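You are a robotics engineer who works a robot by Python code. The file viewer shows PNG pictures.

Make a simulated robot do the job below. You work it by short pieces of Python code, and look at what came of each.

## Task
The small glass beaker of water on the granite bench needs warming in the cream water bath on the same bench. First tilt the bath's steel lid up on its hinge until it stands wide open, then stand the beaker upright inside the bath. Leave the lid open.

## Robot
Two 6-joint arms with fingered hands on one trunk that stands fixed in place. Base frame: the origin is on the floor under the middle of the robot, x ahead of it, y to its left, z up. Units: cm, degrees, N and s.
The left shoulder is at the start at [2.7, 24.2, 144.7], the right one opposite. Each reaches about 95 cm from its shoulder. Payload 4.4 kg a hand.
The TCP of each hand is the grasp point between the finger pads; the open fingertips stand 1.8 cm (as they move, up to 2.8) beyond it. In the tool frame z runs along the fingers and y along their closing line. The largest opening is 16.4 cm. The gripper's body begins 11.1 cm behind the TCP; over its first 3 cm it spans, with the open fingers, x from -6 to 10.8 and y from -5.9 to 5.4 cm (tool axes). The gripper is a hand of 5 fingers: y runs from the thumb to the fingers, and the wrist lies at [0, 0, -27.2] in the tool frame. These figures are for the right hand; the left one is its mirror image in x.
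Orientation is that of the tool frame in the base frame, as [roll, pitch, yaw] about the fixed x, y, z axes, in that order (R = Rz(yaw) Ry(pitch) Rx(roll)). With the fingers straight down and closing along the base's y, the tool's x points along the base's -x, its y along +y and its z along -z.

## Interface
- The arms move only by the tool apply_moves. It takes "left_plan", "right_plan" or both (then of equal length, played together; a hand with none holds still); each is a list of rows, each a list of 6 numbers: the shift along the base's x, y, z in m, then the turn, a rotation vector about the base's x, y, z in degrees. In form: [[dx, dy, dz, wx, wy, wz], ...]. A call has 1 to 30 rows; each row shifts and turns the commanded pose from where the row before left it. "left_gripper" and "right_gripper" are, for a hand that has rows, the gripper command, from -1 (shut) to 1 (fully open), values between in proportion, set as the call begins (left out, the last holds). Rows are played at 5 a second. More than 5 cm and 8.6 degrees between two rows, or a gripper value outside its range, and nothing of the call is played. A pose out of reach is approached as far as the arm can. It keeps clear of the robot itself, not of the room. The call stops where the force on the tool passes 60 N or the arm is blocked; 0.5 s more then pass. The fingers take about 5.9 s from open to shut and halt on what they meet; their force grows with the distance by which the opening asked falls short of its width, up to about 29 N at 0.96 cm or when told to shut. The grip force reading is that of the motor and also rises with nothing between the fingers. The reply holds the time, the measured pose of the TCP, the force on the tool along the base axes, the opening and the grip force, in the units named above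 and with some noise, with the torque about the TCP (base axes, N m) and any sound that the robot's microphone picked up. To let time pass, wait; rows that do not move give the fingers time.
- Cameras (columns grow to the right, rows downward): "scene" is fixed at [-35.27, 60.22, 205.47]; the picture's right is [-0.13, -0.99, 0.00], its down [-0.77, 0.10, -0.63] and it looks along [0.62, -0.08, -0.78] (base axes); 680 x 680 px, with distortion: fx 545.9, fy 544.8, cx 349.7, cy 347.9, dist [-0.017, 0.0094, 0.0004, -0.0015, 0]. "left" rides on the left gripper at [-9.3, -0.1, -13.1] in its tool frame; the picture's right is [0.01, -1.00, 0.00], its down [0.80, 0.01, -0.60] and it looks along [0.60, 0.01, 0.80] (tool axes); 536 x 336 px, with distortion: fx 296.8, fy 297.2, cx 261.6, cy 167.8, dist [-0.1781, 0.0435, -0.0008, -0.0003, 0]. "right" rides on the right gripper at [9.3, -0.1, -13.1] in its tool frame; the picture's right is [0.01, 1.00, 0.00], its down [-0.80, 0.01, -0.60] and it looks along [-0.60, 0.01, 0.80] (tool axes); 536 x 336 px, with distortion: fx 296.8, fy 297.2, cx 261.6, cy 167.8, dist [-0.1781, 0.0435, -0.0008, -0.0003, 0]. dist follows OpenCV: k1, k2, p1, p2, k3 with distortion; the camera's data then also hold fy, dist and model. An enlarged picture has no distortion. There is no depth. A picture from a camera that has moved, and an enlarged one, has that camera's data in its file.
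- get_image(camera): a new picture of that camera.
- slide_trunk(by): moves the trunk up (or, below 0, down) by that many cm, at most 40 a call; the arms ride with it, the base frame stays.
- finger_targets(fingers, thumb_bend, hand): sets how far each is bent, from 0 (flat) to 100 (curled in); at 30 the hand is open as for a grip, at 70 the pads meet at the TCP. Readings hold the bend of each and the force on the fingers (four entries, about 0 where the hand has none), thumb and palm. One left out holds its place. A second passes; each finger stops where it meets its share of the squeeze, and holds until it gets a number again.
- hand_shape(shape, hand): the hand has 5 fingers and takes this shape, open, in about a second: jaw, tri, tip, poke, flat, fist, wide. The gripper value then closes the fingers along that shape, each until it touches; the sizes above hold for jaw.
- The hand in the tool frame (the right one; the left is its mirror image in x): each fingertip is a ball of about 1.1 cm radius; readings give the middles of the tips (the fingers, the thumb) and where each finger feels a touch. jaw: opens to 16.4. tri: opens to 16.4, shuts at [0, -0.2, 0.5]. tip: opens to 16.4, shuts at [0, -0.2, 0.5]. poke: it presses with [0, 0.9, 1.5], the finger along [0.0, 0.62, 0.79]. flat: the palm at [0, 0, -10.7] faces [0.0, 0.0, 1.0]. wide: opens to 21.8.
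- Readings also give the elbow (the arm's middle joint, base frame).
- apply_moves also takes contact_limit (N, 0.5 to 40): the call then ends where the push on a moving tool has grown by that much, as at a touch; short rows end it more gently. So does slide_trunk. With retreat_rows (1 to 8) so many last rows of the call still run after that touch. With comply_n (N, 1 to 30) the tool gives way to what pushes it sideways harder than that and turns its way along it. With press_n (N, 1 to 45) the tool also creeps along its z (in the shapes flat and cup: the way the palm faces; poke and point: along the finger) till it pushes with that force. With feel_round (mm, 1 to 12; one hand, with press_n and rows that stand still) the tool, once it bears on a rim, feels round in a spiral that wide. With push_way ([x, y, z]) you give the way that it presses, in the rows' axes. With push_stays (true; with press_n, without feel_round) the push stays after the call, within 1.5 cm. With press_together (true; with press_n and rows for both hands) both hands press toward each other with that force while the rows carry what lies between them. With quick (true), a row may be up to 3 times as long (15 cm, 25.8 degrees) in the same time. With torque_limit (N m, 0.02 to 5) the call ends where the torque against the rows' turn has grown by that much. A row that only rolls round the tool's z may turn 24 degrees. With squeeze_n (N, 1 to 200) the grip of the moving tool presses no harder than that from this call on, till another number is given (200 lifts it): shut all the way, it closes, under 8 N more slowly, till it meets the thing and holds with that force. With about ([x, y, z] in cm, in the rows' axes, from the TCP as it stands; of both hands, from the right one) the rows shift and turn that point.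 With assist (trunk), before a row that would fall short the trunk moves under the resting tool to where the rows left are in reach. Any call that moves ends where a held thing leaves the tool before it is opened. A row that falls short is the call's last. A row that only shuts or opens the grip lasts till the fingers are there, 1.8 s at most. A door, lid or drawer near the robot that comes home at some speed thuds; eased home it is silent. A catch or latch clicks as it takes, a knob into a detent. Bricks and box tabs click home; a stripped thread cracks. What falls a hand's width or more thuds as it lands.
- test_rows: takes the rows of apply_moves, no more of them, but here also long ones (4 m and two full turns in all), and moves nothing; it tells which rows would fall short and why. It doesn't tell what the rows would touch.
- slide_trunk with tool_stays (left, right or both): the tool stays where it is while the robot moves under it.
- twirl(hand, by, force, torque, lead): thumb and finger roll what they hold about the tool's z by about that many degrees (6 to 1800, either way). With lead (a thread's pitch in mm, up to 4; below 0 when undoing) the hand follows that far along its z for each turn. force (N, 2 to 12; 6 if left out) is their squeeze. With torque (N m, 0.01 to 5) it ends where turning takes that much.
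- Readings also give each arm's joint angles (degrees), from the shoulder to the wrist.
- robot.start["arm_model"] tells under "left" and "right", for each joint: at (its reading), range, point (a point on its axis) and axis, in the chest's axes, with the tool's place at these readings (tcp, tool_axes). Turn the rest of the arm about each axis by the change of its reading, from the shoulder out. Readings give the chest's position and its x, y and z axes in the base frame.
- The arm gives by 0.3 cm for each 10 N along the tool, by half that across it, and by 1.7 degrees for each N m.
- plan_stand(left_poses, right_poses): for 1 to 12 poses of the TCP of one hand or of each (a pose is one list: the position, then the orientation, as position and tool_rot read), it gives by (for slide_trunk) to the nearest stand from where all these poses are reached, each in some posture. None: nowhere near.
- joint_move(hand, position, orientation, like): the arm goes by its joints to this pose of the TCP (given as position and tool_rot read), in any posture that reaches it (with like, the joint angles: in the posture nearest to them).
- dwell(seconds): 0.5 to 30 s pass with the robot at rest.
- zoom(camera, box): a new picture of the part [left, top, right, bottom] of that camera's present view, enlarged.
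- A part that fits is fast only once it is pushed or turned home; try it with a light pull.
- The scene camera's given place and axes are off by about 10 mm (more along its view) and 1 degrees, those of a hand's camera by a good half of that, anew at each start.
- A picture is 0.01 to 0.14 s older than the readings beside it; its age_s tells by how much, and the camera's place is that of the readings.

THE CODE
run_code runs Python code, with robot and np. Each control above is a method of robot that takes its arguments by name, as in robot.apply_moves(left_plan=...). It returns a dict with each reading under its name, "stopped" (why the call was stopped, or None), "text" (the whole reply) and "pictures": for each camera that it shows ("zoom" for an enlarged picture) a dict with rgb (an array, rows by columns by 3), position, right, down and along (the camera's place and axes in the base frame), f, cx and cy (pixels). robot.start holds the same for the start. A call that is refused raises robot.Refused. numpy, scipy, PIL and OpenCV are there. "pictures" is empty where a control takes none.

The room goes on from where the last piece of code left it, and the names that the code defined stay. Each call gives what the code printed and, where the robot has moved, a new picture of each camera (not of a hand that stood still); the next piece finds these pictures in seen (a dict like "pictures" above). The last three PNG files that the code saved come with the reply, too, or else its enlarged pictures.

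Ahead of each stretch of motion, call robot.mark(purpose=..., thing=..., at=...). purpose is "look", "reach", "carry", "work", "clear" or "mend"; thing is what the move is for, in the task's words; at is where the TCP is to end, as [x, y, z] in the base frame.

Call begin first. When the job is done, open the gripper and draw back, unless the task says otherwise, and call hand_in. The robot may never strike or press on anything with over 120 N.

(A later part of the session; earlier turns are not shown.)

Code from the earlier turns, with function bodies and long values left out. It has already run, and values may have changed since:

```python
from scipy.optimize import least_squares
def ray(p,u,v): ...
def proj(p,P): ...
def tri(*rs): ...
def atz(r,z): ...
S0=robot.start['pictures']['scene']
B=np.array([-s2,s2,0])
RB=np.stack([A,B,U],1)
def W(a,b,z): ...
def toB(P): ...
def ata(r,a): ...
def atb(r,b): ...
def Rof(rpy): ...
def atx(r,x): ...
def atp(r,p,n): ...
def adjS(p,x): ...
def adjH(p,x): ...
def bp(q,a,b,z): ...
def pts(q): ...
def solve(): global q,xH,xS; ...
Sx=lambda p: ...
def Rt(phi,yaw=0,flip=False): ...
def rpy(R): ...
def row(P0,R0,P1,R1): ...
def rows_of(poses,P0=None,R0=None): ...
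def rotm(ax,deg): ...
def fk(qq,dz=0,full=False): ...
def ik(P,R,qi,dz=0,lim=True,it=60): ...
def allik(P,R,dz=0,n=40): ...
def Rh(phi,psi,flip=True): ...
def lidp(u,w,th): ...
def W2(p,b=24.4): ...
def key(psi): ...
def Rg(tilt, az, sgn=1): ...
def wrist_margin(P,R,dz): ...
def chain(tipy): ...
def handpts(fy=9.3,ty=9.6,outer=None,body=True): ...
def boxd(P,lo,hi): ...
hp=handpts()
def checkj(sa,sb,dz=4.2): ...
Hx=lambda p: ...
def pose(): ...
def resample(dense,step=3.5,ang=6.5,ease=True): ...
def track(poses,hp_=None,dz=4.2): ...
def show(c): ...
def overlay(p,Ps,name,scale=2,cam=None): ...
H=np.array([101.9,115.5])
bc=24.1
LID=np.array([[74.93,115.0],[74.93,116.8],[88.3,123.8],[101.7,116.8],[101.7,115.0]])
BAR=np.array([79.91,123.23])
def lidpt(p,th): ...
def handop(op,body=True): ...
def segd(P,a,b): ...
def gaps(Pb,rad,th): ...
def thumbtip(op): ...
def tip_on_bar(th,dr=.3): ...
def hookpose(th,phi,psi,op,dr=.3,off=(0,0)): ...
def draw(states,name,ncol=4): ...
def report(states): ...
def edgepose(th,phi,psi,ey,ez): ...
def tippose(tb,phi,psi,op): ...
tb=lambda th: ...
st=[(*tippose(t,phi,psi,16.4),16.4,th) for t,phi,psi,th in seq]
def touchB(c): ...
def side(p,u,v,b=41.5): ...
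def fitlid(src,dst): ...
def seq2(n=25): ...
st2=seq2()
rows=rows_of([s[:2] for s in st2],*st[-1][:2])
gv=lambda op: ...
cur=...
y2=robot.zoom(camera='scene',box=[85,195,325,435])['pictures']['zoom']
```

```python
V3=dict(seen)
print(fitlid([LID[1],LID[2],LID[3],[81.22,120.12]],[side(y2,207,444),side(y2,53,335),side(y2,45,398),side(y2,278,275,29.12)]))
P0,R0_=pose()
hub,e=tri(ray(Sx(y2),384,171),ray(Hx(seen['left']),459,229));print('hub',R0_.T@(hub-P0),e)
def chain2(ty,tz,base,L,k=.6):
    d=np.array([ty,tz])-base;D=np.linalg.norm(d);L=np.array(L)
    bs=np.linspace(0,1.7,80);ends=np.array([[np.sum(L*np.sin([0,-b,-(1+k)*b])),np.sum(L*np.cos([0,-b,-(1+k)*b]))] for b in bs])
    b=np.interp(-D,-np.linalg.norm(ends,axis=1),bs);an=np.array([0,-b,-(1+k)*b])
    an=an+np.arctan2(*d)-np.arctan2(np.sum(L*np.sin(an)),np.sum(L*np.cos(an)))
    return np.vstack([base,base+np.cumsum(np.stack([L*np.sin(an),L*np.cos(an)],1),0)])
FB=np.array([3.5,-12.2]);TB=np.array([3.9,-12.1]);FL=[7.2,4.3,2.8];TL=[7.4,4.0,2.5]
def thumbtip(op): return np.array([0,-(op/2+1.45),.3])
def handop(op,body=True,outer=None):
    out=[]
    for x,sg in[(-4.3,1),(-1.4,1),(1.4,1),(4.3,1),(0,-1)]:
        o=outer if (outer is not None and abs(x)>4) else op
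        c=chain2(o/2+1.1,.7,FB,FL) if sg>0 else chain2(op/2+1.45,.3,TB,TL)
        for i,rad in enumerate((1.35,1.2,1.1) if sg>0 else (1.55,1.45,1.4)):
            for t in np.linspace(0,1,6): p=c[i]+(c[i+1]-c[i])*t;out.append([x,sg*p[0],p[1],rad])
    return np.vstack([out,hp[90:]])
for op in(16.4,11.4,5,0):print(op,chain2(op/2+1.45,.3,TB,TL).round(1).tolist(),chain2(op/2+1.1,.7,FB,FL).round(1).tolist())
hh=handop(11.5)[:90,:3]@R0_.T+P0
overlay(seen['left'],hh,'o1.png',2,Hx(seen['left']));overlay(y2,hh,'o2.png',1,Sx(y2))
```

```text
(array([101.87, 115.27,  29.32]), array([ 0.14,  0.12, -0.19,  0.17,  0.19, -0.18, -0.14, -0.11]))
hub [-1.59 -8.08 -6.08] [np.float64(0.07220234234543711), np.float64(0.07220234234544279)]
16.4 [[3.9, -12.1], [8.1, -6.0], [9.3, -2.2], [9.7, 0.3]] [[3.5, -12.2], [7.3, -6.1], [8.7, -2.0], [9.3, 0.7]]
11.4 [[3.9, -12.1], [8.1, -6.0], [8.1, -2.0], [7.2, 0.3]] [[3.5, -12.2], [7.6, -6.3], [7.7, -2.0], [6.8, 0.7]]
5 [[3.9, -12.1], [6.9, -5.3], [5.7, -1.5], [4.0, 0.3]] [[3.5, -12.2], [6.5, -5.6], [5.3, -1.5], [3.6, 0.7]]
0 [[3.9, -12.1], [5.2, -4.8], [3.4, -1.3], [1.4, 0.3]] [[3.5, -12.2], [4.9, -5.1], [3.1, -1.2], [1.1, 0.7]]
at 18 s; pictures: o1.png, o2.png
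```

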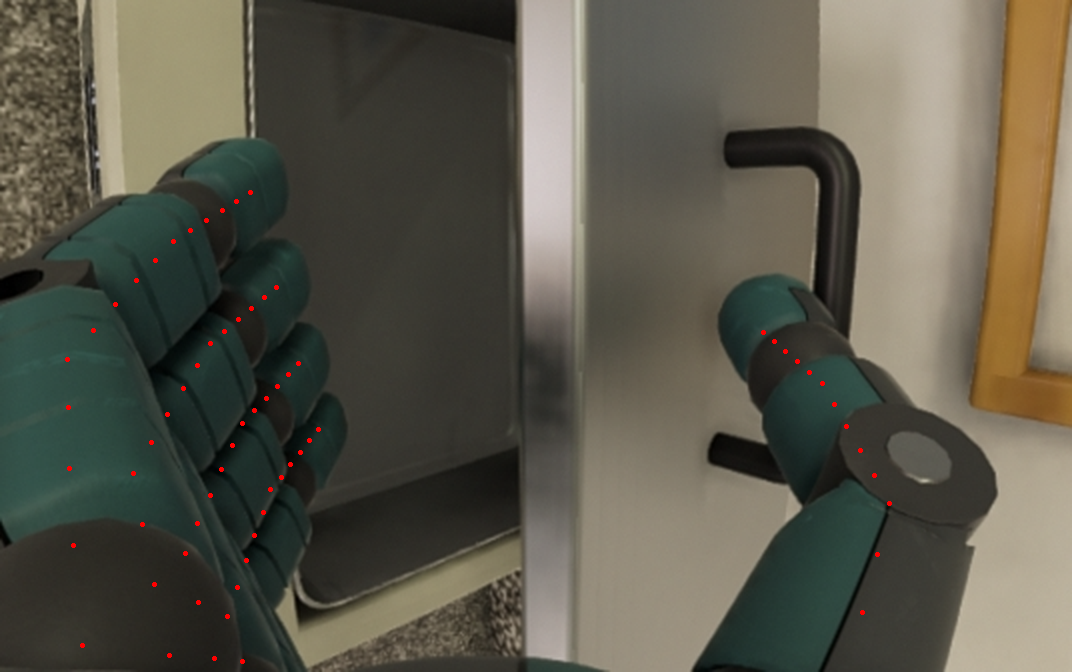

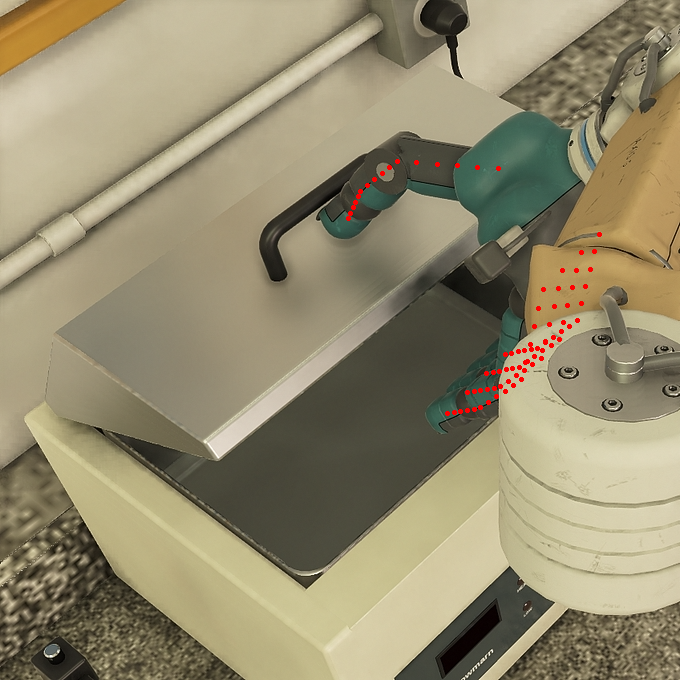

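```python
H=np.array([101.86,115.28])
Pc,Rc=st2[8][:2]   # present commanded pose
print('tip radius now',np.linalg.norm(np.array([84.7,132.1])-H),'bar',np.linalg.norm(BAR-H))
n=15;st3=[]
for i in range(1,n+1):
    t=i/n;op=max(3.4,11.4-2.78*.2*i);th=29.3+(46-29.3)*t;phi=48.7+(34-48.7)*t
    st3.append((*hookpose(th,phi,25-2*t,op,dr=np.interp(t,[0,.3,1],[.55,.25,.25])),op,th))
report(st3)
def restpose(th,phi,psi,op,ez,gap=0):
    hh=handop(op)
    for ey in np.arange(-4,6,.05):
        p,r=edgepose(th,phi,psi,ey,ez);p=p+B*(bc-p@B);Pb=(hh[:,:3]@r.T+p)@RB
        if gaps(Pb,hh[:,3],th)['fing']<=gap: break
    return p,r,op,th
st4=[restpose(*a) for a in[(50,34,22.5,3.4,-5),(56,33,22,3.4,-4.3),(64,32,20,3.4,-3.6),(72,31,17,3.4,-3.2),(80,30,14,3.4,-3),(90,29,10,3.4,-2.5),(98,28,7,3.4,-2),(105,27,4,3.4,-1.5)]]
report(st4);draw(st3[2::4]+st4,'sim.png')
```

```text
tip radius now 24.02869118366624 bar 23.345342147846114
th 30 [ 79.96  23.97 127.92] [  -6.   91.  107.   42.  -90. -107.] 0.0 {'bar': -0.0, 'thumb': 1.0, 'fing': 4.9, 'palm': 6.2} body 5.6
th 32 [ 80.61  23.97 128.28] [  -5.   91.  107.   41.  -90. -107.] 0.0 {'bar': -0.1, 'thumb': 0.9, 'fing': 4.4, 'palm': 6.0} body 6.1
th 33 [ 81.25  23.98 128.64] [  -5.   90.  106.   40.  -90. -108.] 0.0 {'bar': -0.1, 'thumb': 0.9, 'fing': 4.0, 'palm': 5.9} body 6.6
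th 34 [ 81.9   23.98 129.01] [  -4.   90.  105.   39.  -89. -108.] 0.0 {'bar': -0.1, 'thumb': 0.8, 'fing': 3.7, 'palm': 5.7} body 7.2
th 35 [ 82.53  23.98 129.4 ] [  -3.   89.  105.   38.  -89. -109.] 0.0 {'bar': -0.1, 'thumb': 0.8, 'fing': 3.4, 'palm': 5.4} body 7.7
th 36 [ 83.14  23.98 129.83] [  -3.   89.  104.   37.  -88. -109.] 0.0 {'bar': -0.1, 'thumb': 0.8, 'fing': 3.1, 'palm': 5.2} body 8.3
th 37 [ 83.75  23.98 130.25] [  -2.   89.  104.   36.  -88. -109.] 0.0 {'bar': -0.1, 'thumb': 0.8, 'fing': 2.9, 'palm': 4.9} body 8.9
th 38 [ 84.36  23.98 130.68] [  -2.   88.  103.   35.  -88. -110.] 0.0 {'bar': -0.1, 'thumb': 0.8, 'fing': 2.7, 'palm': 4.6} body 9.6
th 39 [ 84.97  23.98 131.1 ] [  -1.   88.  102.   34.  -87. -110.] 0.0 {'bar': -0.1, 'thumb': 0.8, 'fing': 2.5, 'palm': 4.4} body 10.2
th 40 [ 85.58  23.98 131.53] [  -0.   87.  101.   33.  -87. -111.] 0.0 {'bar': -0.1, 'thumb': 0.8, 'fing': 2.4, 'palm': 4.1} body 10.7
th 42 [ 86.19  23.98 131.95] [   0.   87.  101.   32.  -86. -111.] 0.0 {'bar': -0.1, 'thumb': 0.8, 'fing': 2.2, 'palm': 3.9} body 11.2
th 43 [ 86.79  23.98 132.37] [   1.   87.  100.   30.  -86. -111.] 0.0 {'bar': -0.1, 'thumb': 0.8, 'fing': 2.0, 'palm': 3.7} body 11.8
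th 44 [ 87.39  23.98 132.8 ] [   2.   86.   99.   29.  -85. -112.] 0.0 {'bar': -0.1, 'thumb': 0.8, 'fing': 1.7, 'palm': 3.5} body 12.3
th 45 [ 87.99  23.98 133.22] [   2.   86.   99.   28.  -85. -112.] 0.0 {'bar': -0.1, 'thumb': 0.8, 'fing': 1.5, 'palm': 3.3} body 12.9
th 46 [ 88.5   23.98 133.5 ] [   3.   85.   98.   27.  -84. -112.] 0.0 {'bar': -0.0, 'thumb': 0.8, 'fing': 1.5, 'palm': 3.1} body 13.2
th 50 [ 90.43  24.1  136.5 ] [   7.   86.   94.   29.  -83. -117.] 0.0 {'bar': 0.3, 'thumb': 3.1, 'fing': -0.0, 'palm': 3.4} body 16.2
th 56 [ 91.85  24.1  138.26] [  11.   85.   91.   28.  -82. -120.] 0.0 {'bar': 1.7, 'thumb': 3.3, 'fing': -0.0, 'palm': 4.1} body 18.0
th 64 [ 94.21  24.1  140.03] [  15.   84.   86.   28.  -79. -125.] 0.0 {'bar': 3.3, 'thumb': 3.3, 'fing': -0.0, 'palm': 5.1} body 19.8
th 72 [ 97.    24.1  141.07] [  18.   82.   80.   29.  -74. -130.] 0.0 {'bar': 4.3, 'thumb': 2.9, 'fing': -0.0, 'palm': 6.0} body 20.9
th 80 [100.15  24.1  141.55] [  24.   79.   72.   28.  -68. -137.] 0.0 {'bar': 5.1, 'thumb': 2.5, 'fing': -0.0, 'palm': 6.7} body 21.5
th 90 [104.15  24.1  141.76] [  32.   76.   60.   29.  -60. -147.] 0.0 {'bar': 6.2, 'thumb': 1.9, 'fing': -0.0, 'palm': 7.8} body 21.8
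th 98 [107.34  24.1  141.54] [  40.   73.   48.   30.  -52. -156.] 0.0 {'bar': 7.1, 'thumb': 1.7, 'fing': -0.0, 'palm': 8.7} body 21.6
th 105 [110.17  24.1  141.22] [  50.   70.   32.   32.  -43. -169.] 0.0 {'bar': 8.1, 'thumb': 2.0, 'fing': -0.0, 'palm': 9.4} body 21.6
at 18 s; pictures: sim.png
```

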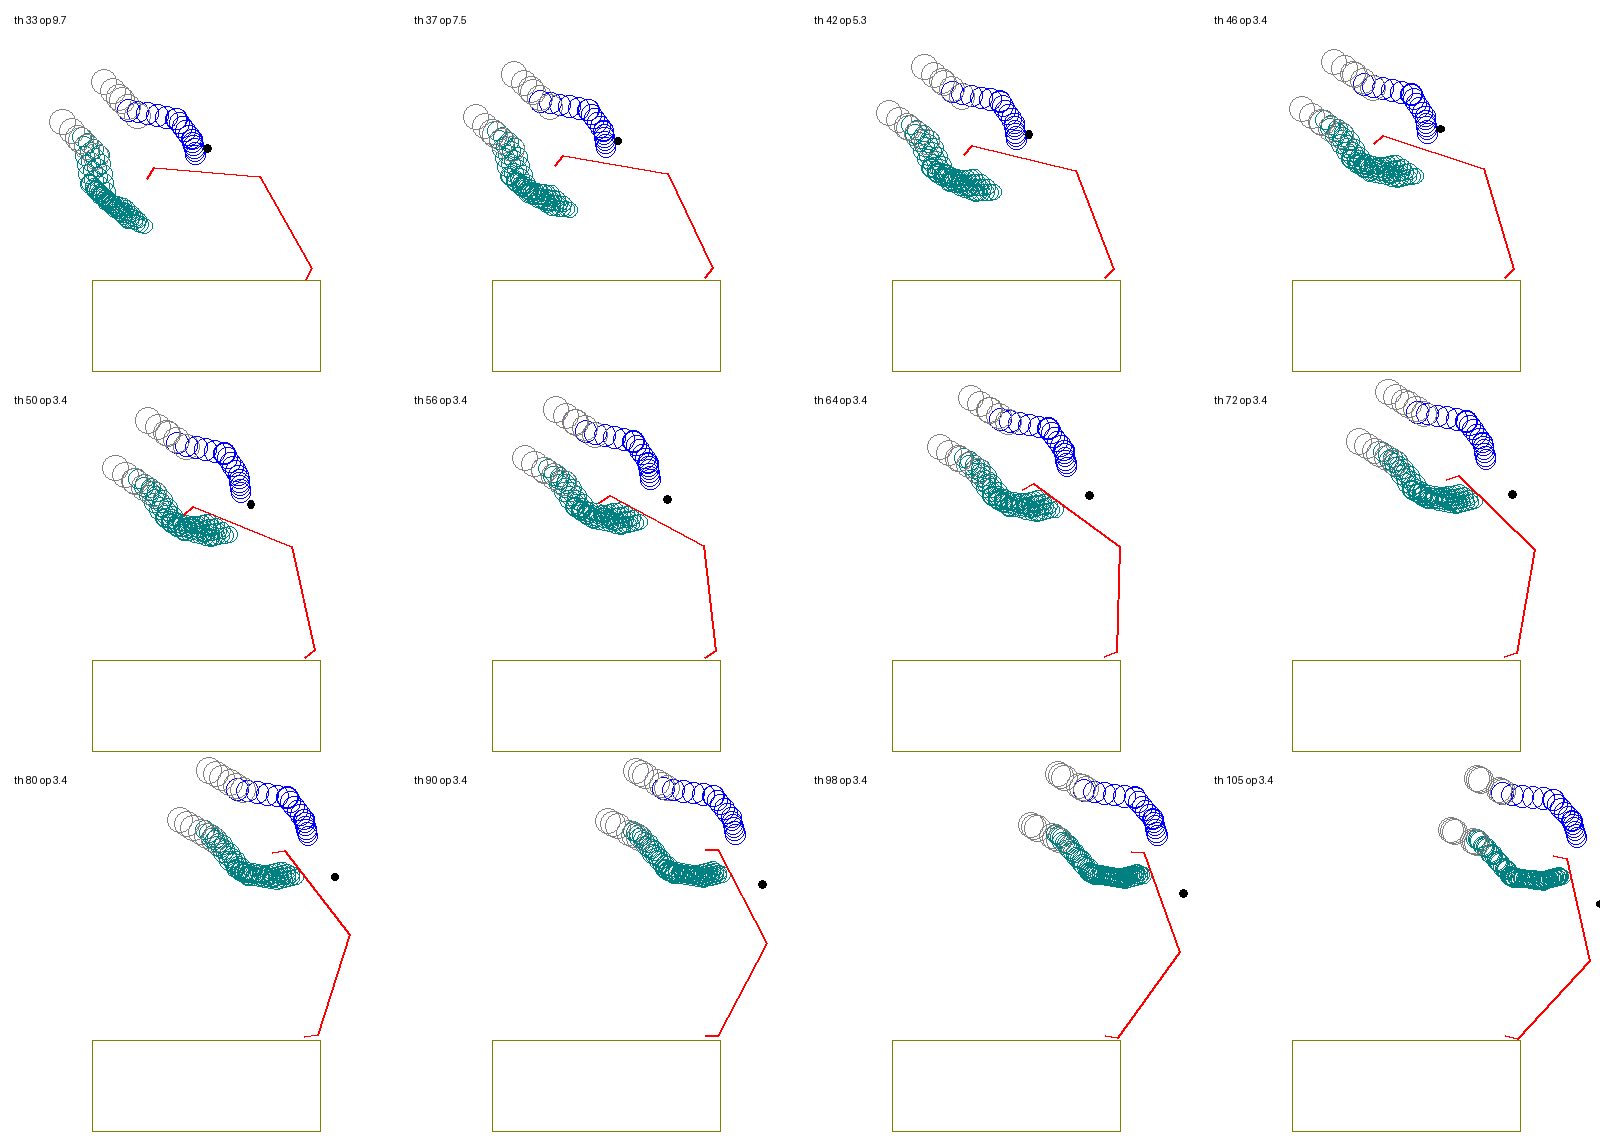

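```python
rows=rows_of([s[:2] for s in st3],Pc,Rc)
cur=robot.apply_moves(left_plan=rows,left_gripper=gv(3.4));show(cur);print(touchB(cur));Pc,Rc=st3[-1][:2]
y2=robot.zoom(camera='scene',box=[65,185,325,445])['pictures']['zoom']
```

```text
t 21.1 stopped None posB [ 88.06  23.89 133.45] rot [-123.1, 13.5, -27.1] F(B) [-12.94   1.91   1.7 ] T [-0.37, 0.68, -0.68]
 open 4.3 bend [59.0, 60.0] ff [0.0, 0.0, 1.4, 18.3, 9.5, 0.1] grip 14.1 q [-1.1, 90.2, 0.0, 100.0, 32.2, -81.9, -109.7] chest z 148.69
 tips tool [[-4.32, 3.41, 0.61], [-1.43, 3.44, 0.61], [1.42, 3.38, 0.56], [4.26, 3.39, 0.63], [-0.02, -3.23, 0.26]]
 tips B [[85.3, 28.2, 131.4], [86.1, 25.5, 130.7], [86.9, 22.9, 130.1], [87.8, 20.3, 129.4], [90.1, 24.0, 135.9]]
{'left_touch': [None, None, [1.48, 2.38, 0.8], [4.3, 2.61, 0.75], [0.06, -1.99, 0.48]], "left joints allow a turn about the tool's z of": [60.0, -280.0]}
[None, None, [87.72, 22.87, 130.74], [88.4, 20.25, 129.92], [89.59, 23.98, 134.8]]
at 21 s; pictures: scene, left, 045_zoom.png
```

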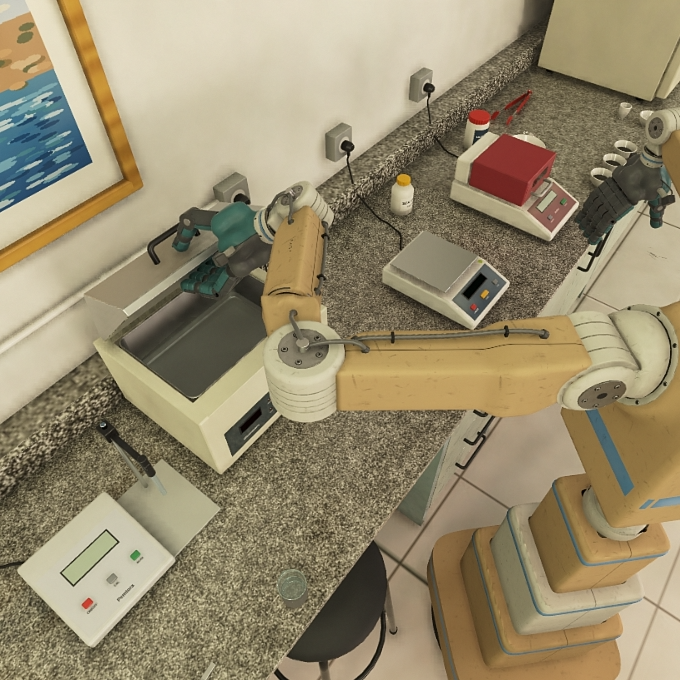

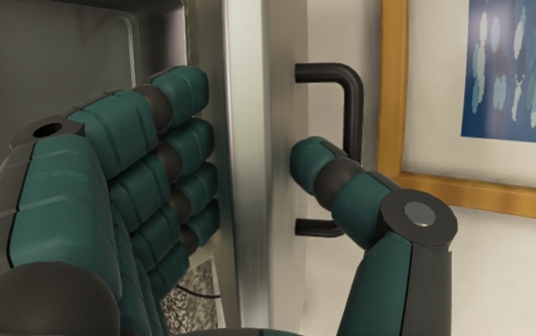

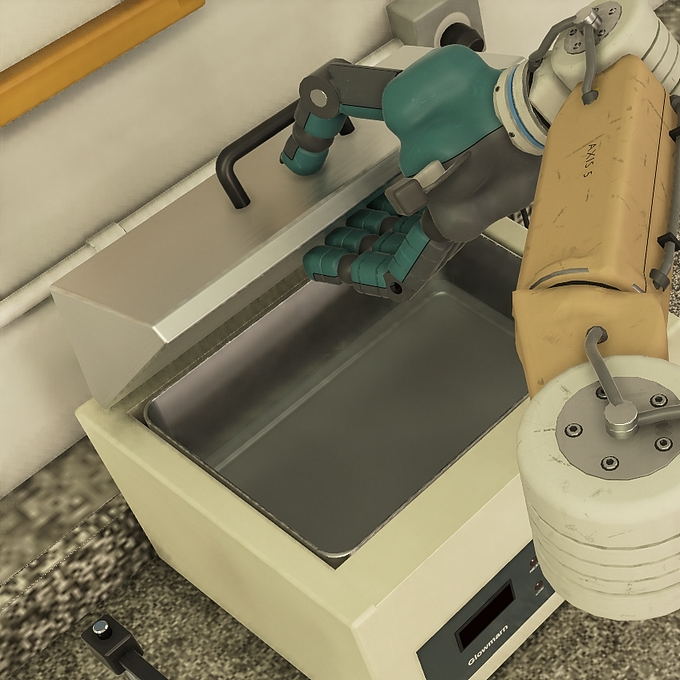

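```python
print(fitlid([LID[1],LID[2],LID[3],[81.22,120.12]],[side(y2,153,326),side(y2,50,287),side(y2,95,402),side(y2,241,202,29.12)]))
def hingeT(c):
    r=(np.array(c['left_position'])-W2(H,bc))/100;return (np.cross(r,c['left_contact_force'])+c['left_torque'])@B
print('hinge torque',hingeT(cur))
def gaps(Pb,rad,th):
    L=lidpt(LID,th);P=Pb[:,[0,2]]
    d=np.minimum(np.minimum(segd(P,L[0],L[1]),segd(P,L[1],L[2])),segd(P,L[4],L[0]))-rad
    db=np.linalg.norm(P-lidpt(BAR,th),axis=1)-.55-rad
    return dict(bar=db[72:90].min(),thumb=d[72:90].min(),fing=d[:72].min(),palm=d[90:].min(),rtip=np.linalg.norm(P[89]-H)-1.4)
def pushpose(th,phi,psi,op,rc):
    R=Rh(phi,psi);c=lidpt([H[0]-rc,115-1.1],th);p=W2(c,bc)-R@[4.3,op/2+1.1,.65];p=p+B*(24-p@B);return p,R,op,th
ths=[49,50.5,52.5,55,58,61.5,65,68.5,72,75.5,79,82,85,87.5,89]
st4=[]
for i,th in enumerate(ths):
    st4.append(pushpose(th,np.interp(th,[48,70,90,105],[34,37,36,33]),np.interp(th,[48,65,90,105],[23,19,10,5]),min(8,4.0+.556*(i+1)),np.interp(th,[48,70,105],[19.8,21,21])))
st5=[pushpose(th,np.interp(th,[48,70,90,105],[34,37,36,33]),np.interp(th,[48,65,90,105],[23,19,10,5]),8,21) for th in(95,100,105,110)]
print(toB(Pc));report(st4+st5);draw(st4[::2]+st5,'sim.png')
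print(robot.test_rows(left_plan=rows_of([s[:2] for s in st4+st5],Pc,Rc))['text'])
```

```text
(array([101.37, 115.35,  49.52]), array([ 0.36, -0.14,  0.14, -0.3 , -0.42,  0.86, -0.09, -0.42]))
hinge torque -1.3740778357850572
[ 88.5   23.98 133.5 ]
th 49 [ 87.82  24.   133.43] [   1.   87.  100.   29.  -83. -110.] 0.0 {'bar': 1.4, 'thumb': 0.1, 'fing': -0.0, 'palm': 4.7, 'rtip': 22.7} body 12.8
th 50 [ 88.33  24.   134.07] [   2.   87.   98.   30.  -83. -111.] 0.0 {'bar': 1.3, 'thumb': 0.7, 'fing': -0.0, 'palm': 4.8, 'rtip': 23.2} body 13.3
th 52 [ 88.98  24.   134.84] [   3.   88.   97.   31.  -82. -113.] 0.0 {'bar': 1.3, 'thumb': 1.3, 'fing': -0.0, 'palm': 4.9, 'rtip': 23.7} body 13.9
th 55 [ 89.79  24.   135.72] [   5.   88.   95.   32.  -82. -115.] 0.0 {'bar': 1.5, 'thumb': 1.8, 'fing': -0.0, 'palm': 5.2, 'rtip': 24.3} body 14.7
th 58 [ 90.77  24.   136.69] [   7.   87.   93.   33.  -81. -118.] 0.0 {'bar': 2.0, 'thumb': 2.4, 'fing': -0.0, 'palm': 5.5, 'rtip': 25.1} body 15.5
th 62 [ 91.96  24.   137.75] [  10.   86.   90.   33.  -80. -122.] 0.0 {'bar': 2.7, 'thumb': 3.0, 'fing': -0.0, 'palm': 5.8, 'rtip': 25.9} body 16.5
th 65 [ 93.21  24.   138.74] [  14.   85.   86.   33.  -80. -127.] 0.0 {'bar': 3.5, 'thumb': 3.6, 'fing': -0.0, 'palm': 6.2, 'rtip': 26.7} body 17.4
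th 68 [ 94.42  24.   139.48] [  17.   84.   83.   34.  -79. -130.] 0.0 {'bar': 4.1, 'thumb': 3.6, 'fing': -0.0, 'palm': 6.7, 'rtip': 27.3} body 18.1
th 72 [ 95.65  24.   140.01] [  20.   83.   79.   34.  -78. -134.] 0.0 {'bar': 4.6, 'thumb': 3.5, 'fing': -0.0, 'palm': 7.1, 'rtip': 27.6} body 18.7
th 76 [ 96.91  24.   140.4 ] [  22.   82.   76.   34.  -76. -137.] 0.0 {'bar': 5.1, 'thumb': 3.3, 'fing': -0.0, 'palm': 7.6, 'rtip': 28.0} body 19.1
th 79 [ 98.2   24.   140.72] [  25.   81.   73.   34.  -74. -140.] 0.0 {'bar': 5.7, 'thumb': 3.1, 'fing': -0.0, 'palm': 8.0, 'rtip': 28.2} body 19.5
th 82 [ 99.32  24.   140.93] [  27.   80.   69.   33.  -72. -143.] 0.0 {'bar': 6.1, 'thumb': 3.0, 'fing': -0.0, 'palm': 8.4, 'rtip': 28.5} body 19.8
th 85 [100.45  24.   141.09] [  30.   78.   66.   33.  -71. -146.] 0.0 {'bar': 6.5, 'thumb': 2.8, 'fing': -0.0, 'palm': 8.8, 'rtip': 28.7} body 20.0
th 88 [101.4   24.   141.17] [  32.   77.   63.   33.  -69. -149.] 0.0 {'bar': 6.9, 'thumb': 2.7, 'fing': -0.0, 'palm': 9.0, 'rtip': 28.9} body 20.1
th 89 [101.97  24.   141.21] [  33.   77.   61.   33.  -68. -150.] 0.0 {'bar': 7.1, 'thumb': 2.7, 'fing': -0.0, 'palm': 9.1, 'rtip': 29.0} body 20.1
th 95 [104.2   24.   141.22] [  38.   75.   53.   32.  -63. -156.] 0.0 {'bar': 8.0, 'thumb': 2.6, 'fing': -0.0, 'palm': 9.7, 'rtip': 29.4} body 20.2
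th 100 [106.05  24.   141.07] [  43.   73.   46.   32.  -59. -161.] 0.0 {'bar': 8.8, 'thumb': 2.7, 'fing': -0.0, 'palm': 10.3, 'rtip': 29.7} body 20.1
th 105 [107.88  24.   140.76] [  48.   71.   37.   32.  -53. -167.] 0.0 {'bar': 9.6, 'thumb': 2.9, 'fing': -0.0, 'palm': 10.9, 'rtip': 29.9} body 19.8
th 110 [109.67  24.   140.32] [  60.   68.   20.   28.  -46. -172.] 1.3 {'bar': 10.2, 'thumb': 3.1, 'fing': -0.0, 'palm': 11.4, 'rtip': 30.0} body 19.4
every row is in reach
left fingertips at the last pose, as now bent (base frame): [[56.2, 96.4, 137.3], [58.4, 94.5, 137.2], [60.6, 92.6, 137.0], [62.7, 90.7, 136.9], [61.8, 95.8, 142.9]]
at 21 s; pictures: scene, sim.png
```

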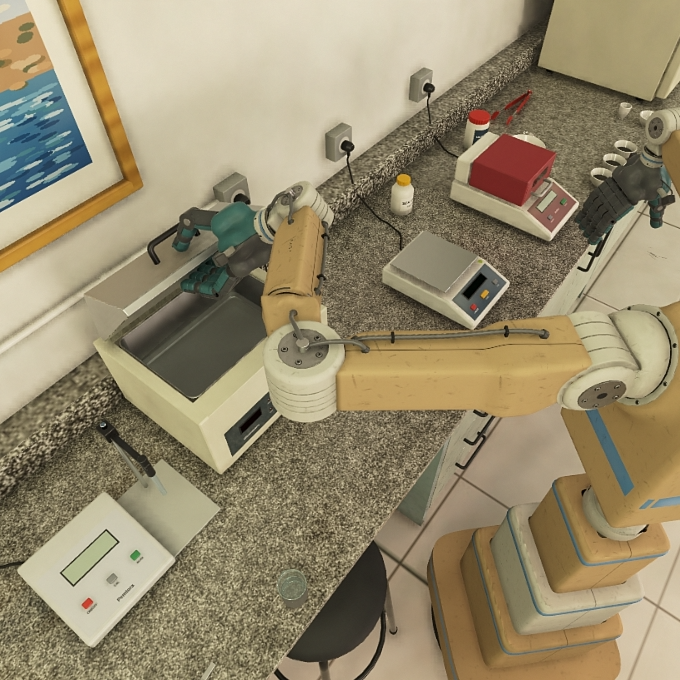

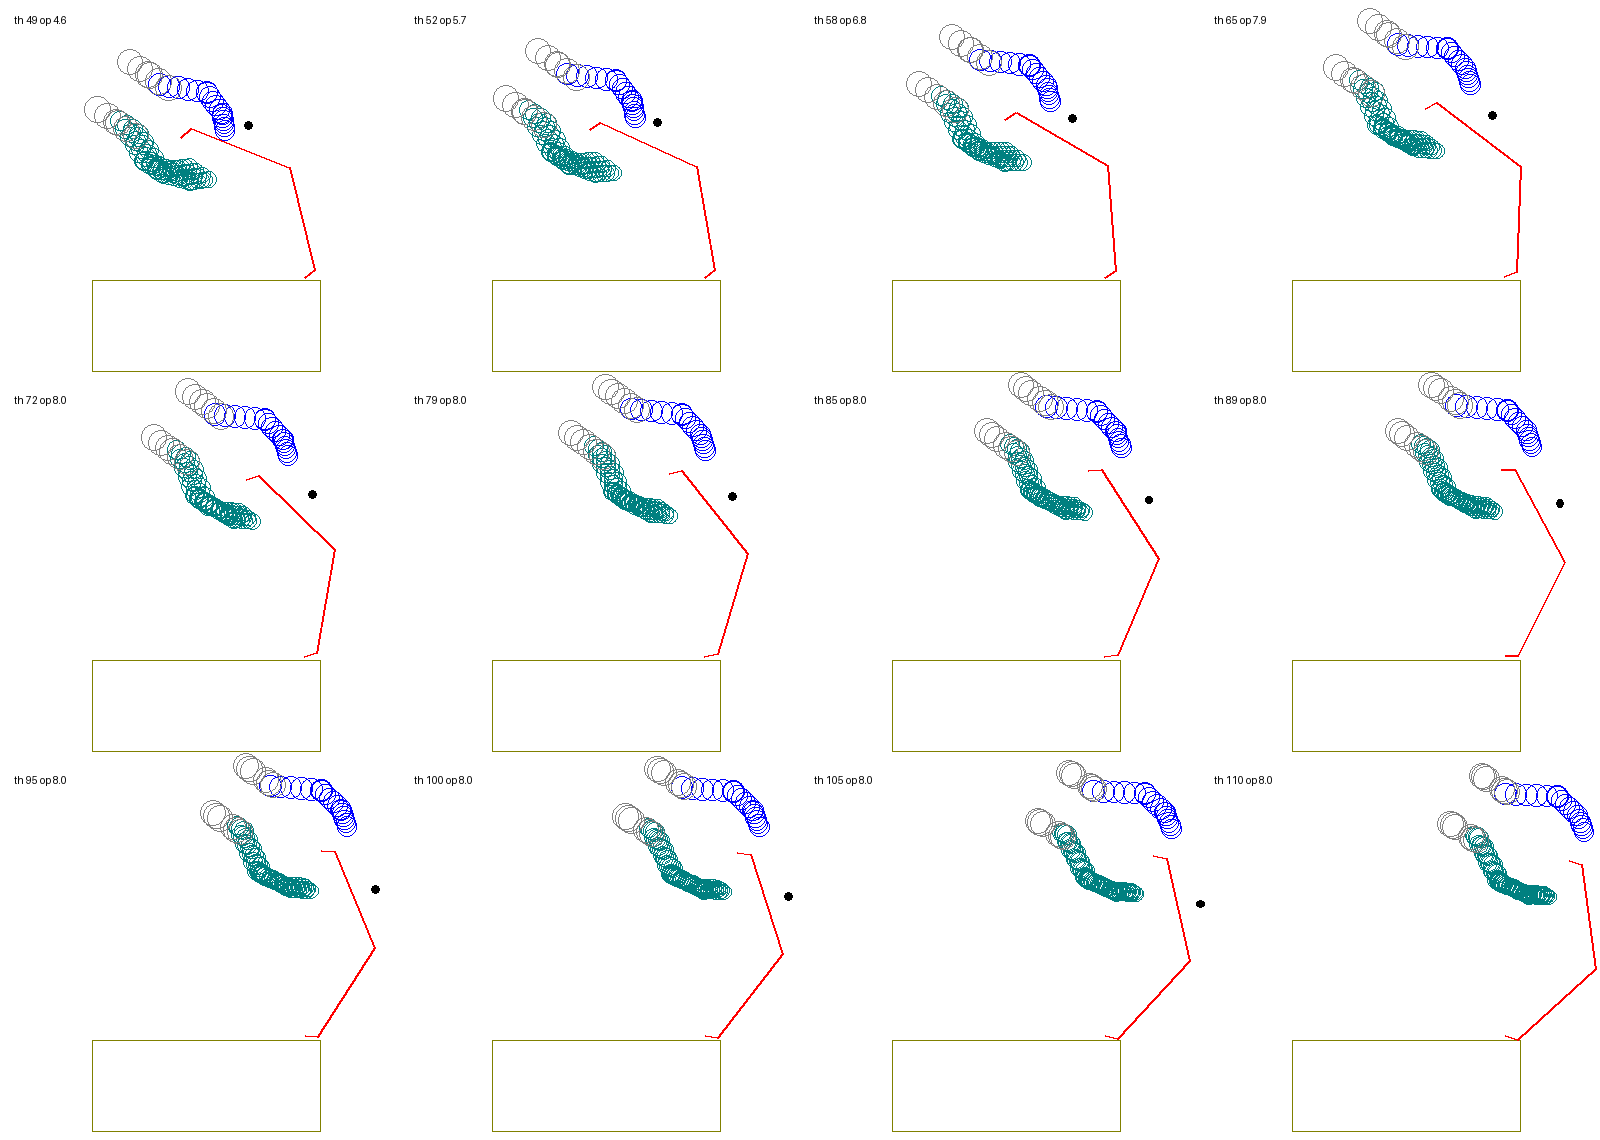

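```python
fphi=lambda th:np.interp(th,[48,70,90,105],[34,38,37,34]);fpsi=lambda th:np.interp(th,[48,65,90,105],[23,19,10,5])
ths=[49.5,51,53,56,59.5,63,66.5,70,73.5,77,80.5,83.3,85]
st4=[pushpose(th,fphi(th),fpsi(th),min(6,4.0+.556*(i+1)),np.interp(th,[48,70],[19.8,20.1])) for i,th in enumerate(ths)]
st5=[pushpose(th,fphi(th),fpsi(th),6,20.1) for th in np.arange(86.3,109,1.3)]
report(st4+st5[2::4])
cur=robot.apply_moves(left_plan=rows_of([s[:2] for s in st4],Pc,Rc),left_gripper=gv(6));show(cur);print(touchB(cur),hingeT(cur));Pc,Rc=st4[-1][:2]
y2=robot.zoom(camera='scene',box=[45,145,345,445])['pictures']['zoom']
```

```text
th 50 [ 87.98  24.   133.52] [   1.   87.   99.   29.  -83. -110.] 0.0 {'bar': 1.5, 'thumb': 0.1, 'fing': -0.0, 'palm': 4.7, 'rtip': 22.7} body 12.9
th 51 [ 88.54  24.   134.11] [   2.   87.   98.   30.  -83. -112.] 0.0 {'bar': 1.2, 'thumb': 0.6, 'fing': -0.0, 'palm': 4.8, 'rtip': 23.1} body 13.3
th 53 [ 89.25  24.   134.8 ] [   4.   87.   96.   31.  -82. -114.] 0.0 {'bar': 1.2, 'thumb': 1.2, 'fing': -0.0, 'palm': 4.8, 'rtip': 23.5} body 13.9
th 56 [ 90.21  24.   135.6 ] [   6.   87.   94.   32.  -81. -117.] 0.0 {'bar': 1.4, 'thumb': 1.5, 'fing': -0.0, 'palm': 5.1, 'rtip': 24.0} body 14.7
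th 60 [ 91.26  24.   136.33] [   8.   86.   91.   32.  -81. -120.] 0.0 {'bar': 1.8, 'thumb': 1.5, 'fing': -0.0, 'palm': 5.5, 'rtip': 24.3} body 15.5
th 63 [ 92.36  24.   136.99] [  11.   85.   88.   33.  -80. -124.] 0.0 {'bar': 2.3, 'thumb': 1.4, 'fing': -0.0, 'palm': 5.9, 'rtip': 24.6} body 16.2
th 66 [ 93.51  24.   137.58] [  14.   84.   85.   33.  -79. -128.] 0.0 {'bar': 2.7, 'thumb': 1.3, 'fing': -0.0, 'palm': 6.2, 'rtip': 24.8} body 16.9
th 70 [ 94.72  24.   138.09] [  17.   83.   81.   34.  -78. -132.] 0.0 {'bar': 3.0, 'thumb': 1.3, 'fing': -0.0, 'palm': 6.4, 'rtip': 25.1} body 17.5
th 74 [ 95.92  24.   138.51] [  19.   82.   78.   34.  -77. -135.] 0.0 {'bar': 3.5, 'thumb': 1.1, 'fing': -0.0, 'palm': 6.6, 'rtip': 25.3} body 18.0
th 77 [ 97.14  24.   138.85] [  22.   81.   75.   34.  -75. -138.] 0.0 {'bar': 4.0, 'thumb': 0.9, 'fing': -0.0, 'palm': 6.9, 'rtip': 25.6} body 18.3
th 80 [ 98.38  24.   139.12] [  24.   80.   72.   34.  -73. -141.] 0.0 {'bar': 4.4, 'thumb': 0.8, 'fing': -0.0, 'palm': 7.2, 'rtip': 25.8} body 18.7
th 83 [ 99.39  24.   139.29] [  26.   79.   69.   34.  -71. -143.] 0.0 {'bar': 4.8, 'thumb': 0.6, 'fing': -0.0, 'palm': 7.4, 'rtip': 26.0} body 18.9
th 85 [100.01  24.   139.36] [  28.   78.   67.   34.  -70. -145.] 0.0 {'bar': 5.0, 'thumb': 0.5, 'fing': -0.0, 'palm': 7.6, 'rtip': 26.1} body 19.0
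th 89 [101.44  24.   139.47] [  31.   77.   62.   34.  -68. -149.] 0.0 {'bar': 5.5, 'thumb': 0.2, 'fing': -0.0, 'palm': 8.0, 'rtip': 26.3} body 19.1
th 94 [103.3  24.  139.5] [  35.   75.   56.   34.  -64. -153.] 0.0 {'bar': 6.2, 'thumb': -0.2, 'fing': -0.0, 'palm': 8.7, 'rtip': 26.6} body 19.2
th 99 [105.16  24.   139.36] [  39.   73.   50.   34.  -60. -158.] 0.0 {'bar': 7.0, 'thumb': -0.2, 'fing': -0.0, 'palm': 9.4, 'rtip': 26.8} body 19.0
th 104 [107.    24.   139.06] [  44.   72.   42.   34.  -55. -164.] 0.0 {'bar': 7.7, 'thumb': 0.1, 'fing': -0.0, 'palm': 10.1, 'rtip': 27.0} body 18.7
t 24.2 stopped None posB [ 99.83  24.18 139.24] rot [-127.1, 7.3, -36.0] F(B) [-3.96  1.7  -1.2 ] T [-0.03, 0.23, -0.19]
 open 6.2 bend [54.0, 55.0] ff [0.0, 0.1, 0.0, 4.9, 0.0, 0.0] grip 0.1 q [23.9, 81.3, 0.0, 70.4, 37.3, -70.6, -142.6] chest z 148.8
 tips tool [[-4.36, 4.4, 0.68], [-1.41, 4.41, 0.76], [1.51, 4.44, 0.7], [4.26, 4.39, 0.7], [0.02, -4.54, 0.4]]
 tips B [[97.0, 28.6, 135.9], [97.5, 25.7, 135.5], [97.9, 22.9, 135.1], [98.3, 20.2, 134.8], [102.9, 24.2, 142.6]]
{'left_touch': [None, None, None, [4.4, 3.68, 1.28], None], "left joints allow a turn about the tool's z of": [20.0, -310.0]}
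[None, None, None, [99.25, 20.15, 135.0], None] -0.7892878072013588
at 24 s; pictures: scene, left, 050_zoom.png
```

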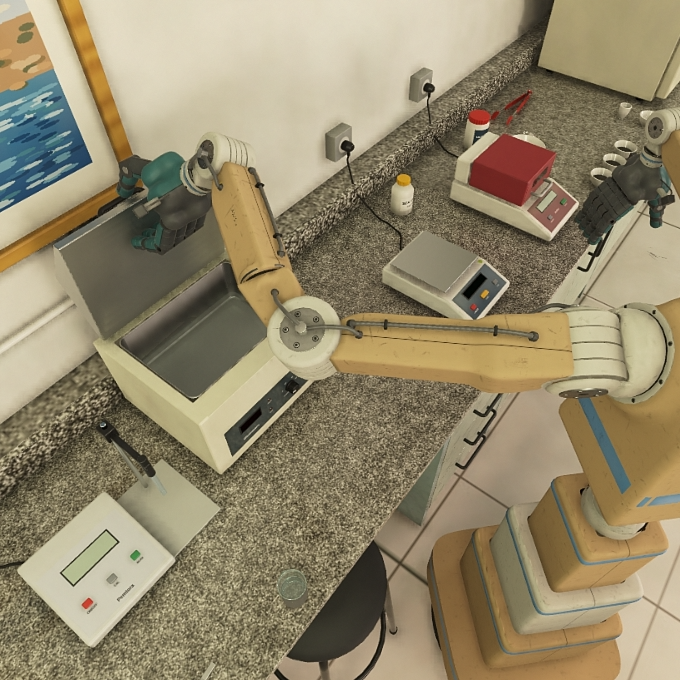

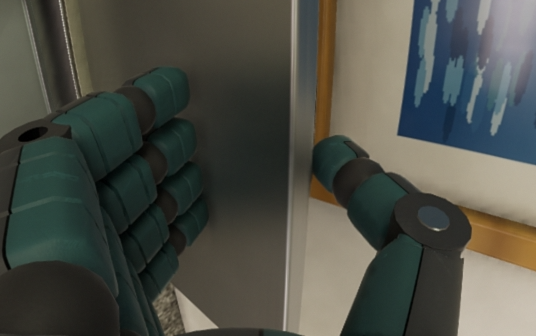

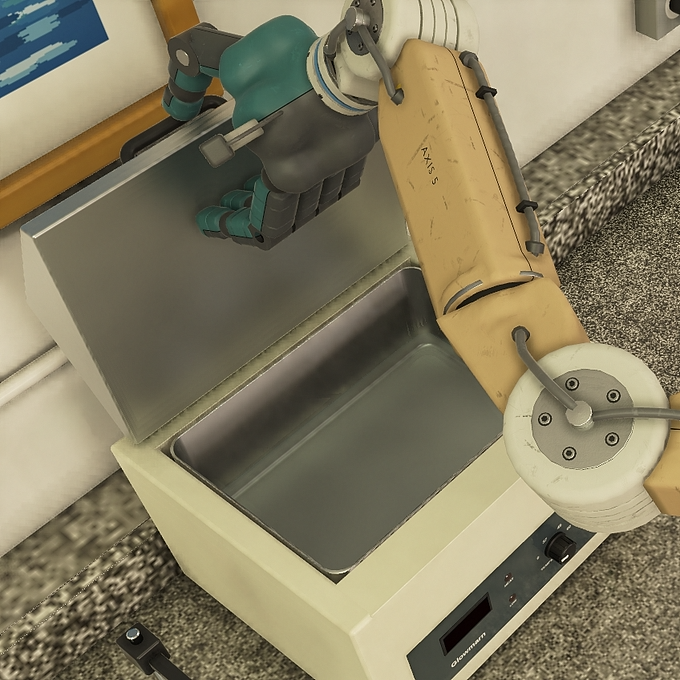

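```python
V4=dict(seen);Y4=y2
print(fitlid([LID[0],LID[1],LID[2],LID[4]],[side(y2,33,237),side(y2,20,227),side(y2,26,301),side(y2,136,445)]))
print('frame corner',[toB(ata(ray(Sx(S0),*p),116)) for p in [(143,188),(139,184),(124,179),(0,272)]])
P,e=tri(ray(Sx(S0),93,162),ray(Hx(seen['left']),397,134));print('print corner',toB(P),e)
for th in(95,100,105,110):print(th,lidpt(BAR,th),lidpt(LID[2],th))
print('bath corner check',proj(Sx(y2),[pts(q)['TL'],pts(q)['TBL']]))
```

```text
(array([101.97, 115.13,  84.03]), array([-0.16, -0.12,  0.09, -0.1 ,  0.18,  0.04, -0.11,  0.18]))
frame corner [array([116.  ,  13.73, 131.45]), array([116.  ,  14.33, 132.82]), array([116.  ,  17.24, 135.69]), array([116.  ,  47.85, 131.84])]
print corner [113.88  23.25 143.66] [np.float64(0.07940127214822677), np.float64(0.07940127214821907)]
95 [111.69 136.45] [111.53 128.05]
100 [113.5  135.52] [112.61 127.15]
105 [115.22 134.42] [113.6  126.17]
110 [116.84 133.19] [114.5  125.11]
bath corner check [[352.93 632.94]
 [111.23 445.93]]
at 24 s; pictures: none, as the robot has not moved
```

```python
st5=[pushpose(th,fphi(th),fpsi(th),min(8.5,6+.5*(i+1)),20.1) for i,th in enumerate(np.arange(86.0,108,1.25))]
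cur=robot.apply_moves(left_plan=rows_of([s[:2] for s in st5],Pc,Rc),left_gripper=gv(8.5),contact_limit=4);show(cur);print(touchB(cur),hingeT(cur));print(cur['text'][:400])
y2=robot.zoom(camera='scene',box=[45,145,345,445])['pictures']['zoom']
```

```text
t 25.4 stopped stopped in row 3 (left hand): the force on the tool changed by as much as was asked; the commanded pose now lies on the row's line, as far along as the tool got posB [100.61  23.99 139.72] rot [-126.8, 6.7, -36.3] F(B) [ 0.07  0.21 -1.2 ] T [-0.03, 0.03, 0.0]
 open 8.58 bend [49.0, 49.0] ff [0.0, 0.0, 0.0, 0.1, 0.0, 0.1] grip 0.1 q [25.7, 80.8, 0.0, 68.6, 37.3, -69.8, -144.2] chest z 148.61
 tips tool [[-4.27, 5.53, 0.64], [-1.4, 5.5, 0.62], [1.43, 5.44, 0.6], [4.29, 5.53, 0.61], [-0.02, -5.55, 0.39]]
 tips B [[97.1, 28.3, 135.4], [97.5, 25.5, 135.1], [98.0, 22.7, 134.9], [98.4, 19.9, 134.5], [104.3, 24.1, 143.9]]
{"left joints allow a turn about the tool's z of": [20.0, -310.0], 'stopped in row 3 (left hand)': "the force on the tool changed by as much as was asked; the commanded pose now lies on the row's line, as far along as the tool got"}
[] 0.044673930530055674
t: 25.4
left_position: [54.18, 88.1, 139.72]
left_tool_rot: [-126.8, 6.7, -36.3]
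left_contact_force: [-0.1, 0.2, -1.2]
left_torque: [-0.03, 0.03, 0.0]
left_opening: 8.58
left_finger_force: 0.1
left_shape: jaw
left_bend: [49.0, 49.0]
left_finger forces: [0.0, 0.0, 0.0, 0.1, 0.0, 0.1]
left_fingertips: [[-4.27, 5.53, 0.64], [-1.4, 5.5, 0.62], [1.43, 5.44, 0.6], [4.29, 5.53, 0.61], [-0.02, -5.55, 0.39
at 25 s; pictures: scene, left, 053_zoom.png
```

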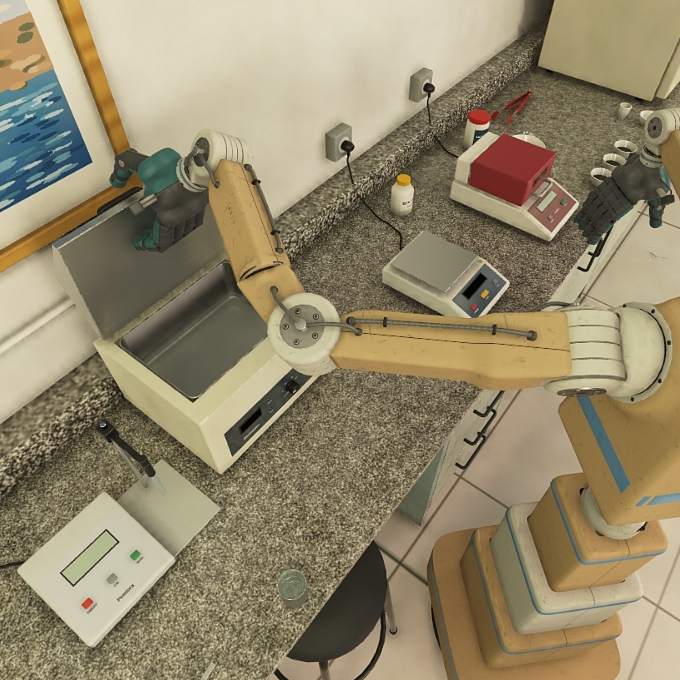

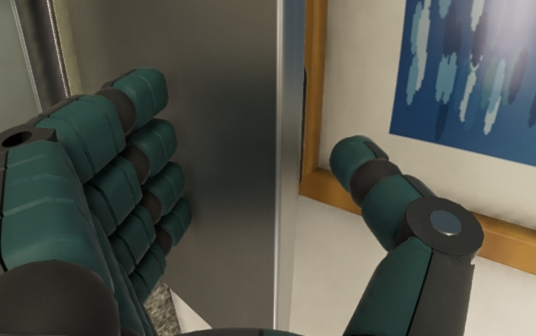

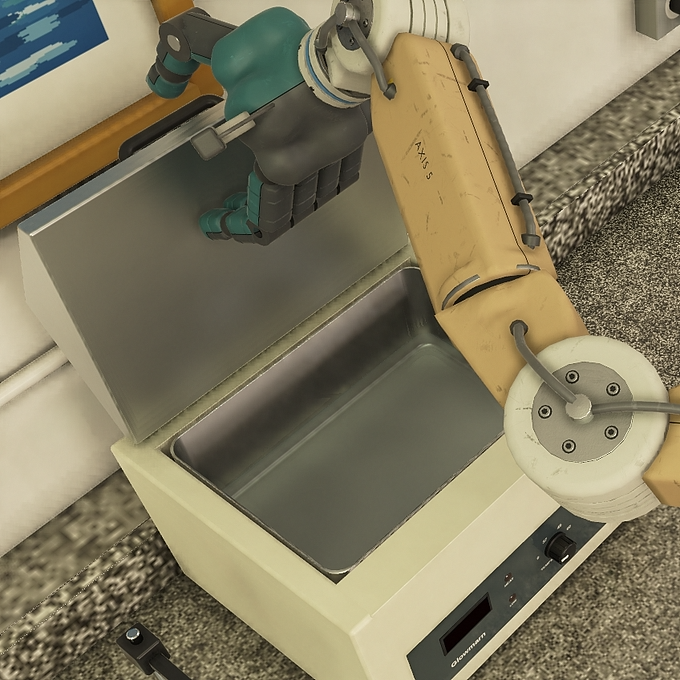

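```python
def lidang(p,u,v):
    d=side(p,u,v)-H;return np.degrees(np.arctan2(d[1],-d[0]))+.6
print('lid',lidang(y2,31,235))
Pc,Rc=pose()
st5=[pushpose(th,fphi(th),fpsi(th),8.6,19.7) for th in np.arange(85,106,1.2)]
print(toB(st5[0][0]-Pc))
cur=robot.apply_moves(left_plan=rows_of([s[:2] for s in st5],Pc,Rc),contact_limit=9);show(cur);print(touchB(cur),hingeT(cur))
y2=robot.zoom(camera='scene',box=[45,145,345,445])['pictures']['zoom']
```

```text
lid 85.33180840193806
[0.22 0.01 0.28]
t 27.2 stopped stopped in row 6 (left hand): the force on the tool changed by as much as was asked; the commanded pose now lies on the row's line, as far along as the tool got posB [101.96  24.03 139.92] rot [-127.7, 6.0, -37.5] F(B) [-3.75 -0.49 -1.  ] T [-0.14, 0.17, -0.15]
 open 8.58 bend [49.0, 49.0] ff [0.0, 0.0, 0.0, 4.2, 0.0, 0.0] grip 0.1 q [30.6, 78.6, 0.0, 62.8, 36.9, -68.8, -149.8] chest z 148.8
 tips tool [[-4.27, 5.53, 0.64], [-1.4, 5.5, 0.62], [1.43, 5.44, 0.6], [4.29, 5.53, 0.61], [-0.02, -5.55, 0.39]]
 tips B [[98.5, 28.4, 135.6], [98.9, 25.5, 135.4], [99.3, 22.7, 135.1], [99.6, 19.9, 134.7], [105.7, 24.1, 144.1]]
{'left_touch': [None, None, None, [4.4, 4.95, 1.35], None], "left joints allow a turn about the tool's z of": [20.0, -320.0], 'stopped in row 6 (left hand)': "the force on the tool changed by as much as was asked; the commanded pose now lies on the row's line, as far along as the tool got"}
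[None, None, None, [100.52, 19.93, 134.74], None] -0.703244517726423
at 27 s; pictures: scene, left, 056_zoom.png
```

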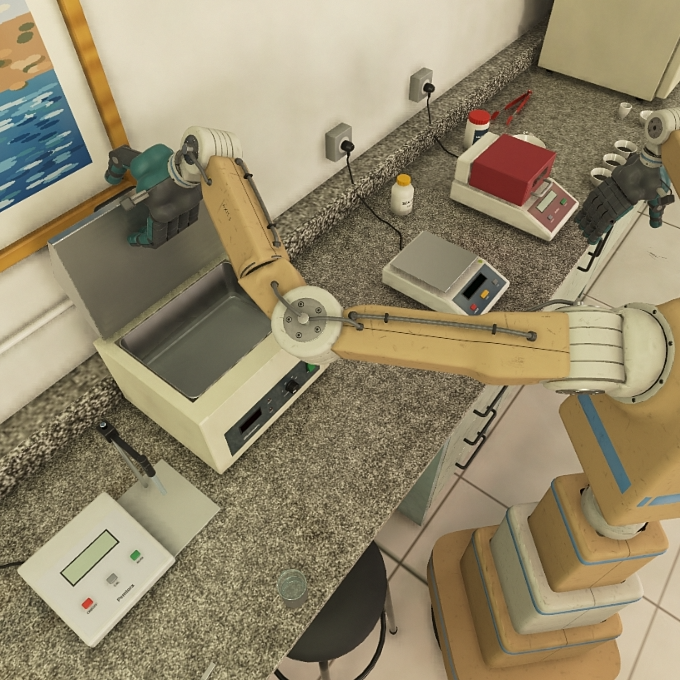

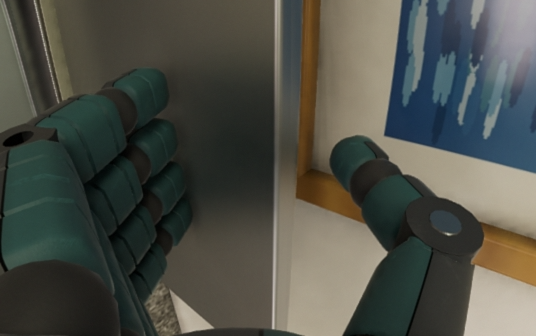

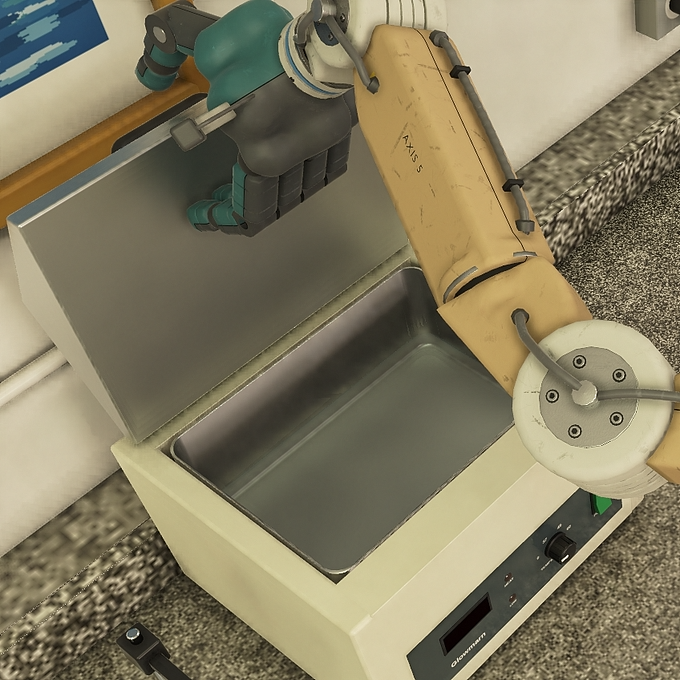

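```python
V5=dict(seen)
y5=robot.zoom(camera='scene',box=[35,230,155,350])['pictures']['zoom']
y6=robot.zoom(camera='scene',box=[110,240,290,420])['pictures']['zoom']
y7=robot.zoom(camera='left',box=[260,100,460,260])['pictures']['zoom']
print(fitlid([LID[0],LID[1],LID[2],LID[4]],[side(y2,19,226),side(y2,7,217),side(y2,19,293),side(y2,136,445)]),lidang(y2,19,226))
P,e=tri(ray(Sx(S0),141,185),ray(Hx(seen['left']),296,197));print('frame outer corner',toB(P),e)
P,e=tri(ray(Sx(S0),124,179),ray(Hx(seen['left']),315,168));print('frame inner corner',toB(P),e)
P,e=tri(ray(Sx(S0),93,162),ray(Hx(seen['left']),384,135));print('print corner',toB(P),e)
```

```text
(array([102.18, 115.23,  86.84]), array([-0.37,  0.08, -0.03,  0.07,  0.4 , -0.64,  0.  ,  0.49])) 88.40172481524507
frame outer corner [107.33  18.95 139.1 ] [np.float64(0.36875483085519517), np.float64(0.3687548308552119)]
frame inner corner [112.54  19.15 138.19] [np.float64(0.13158421590133818), np.float64(0.1315842159012564)]
print corner [114.04  23.2  143.57] [np.float64(0.0958628073721559), np.float64(0.09586280737215856)]
at 27 s; pictures: 058_zoom.png, 059_zoom.png, 060_zoom.png
```

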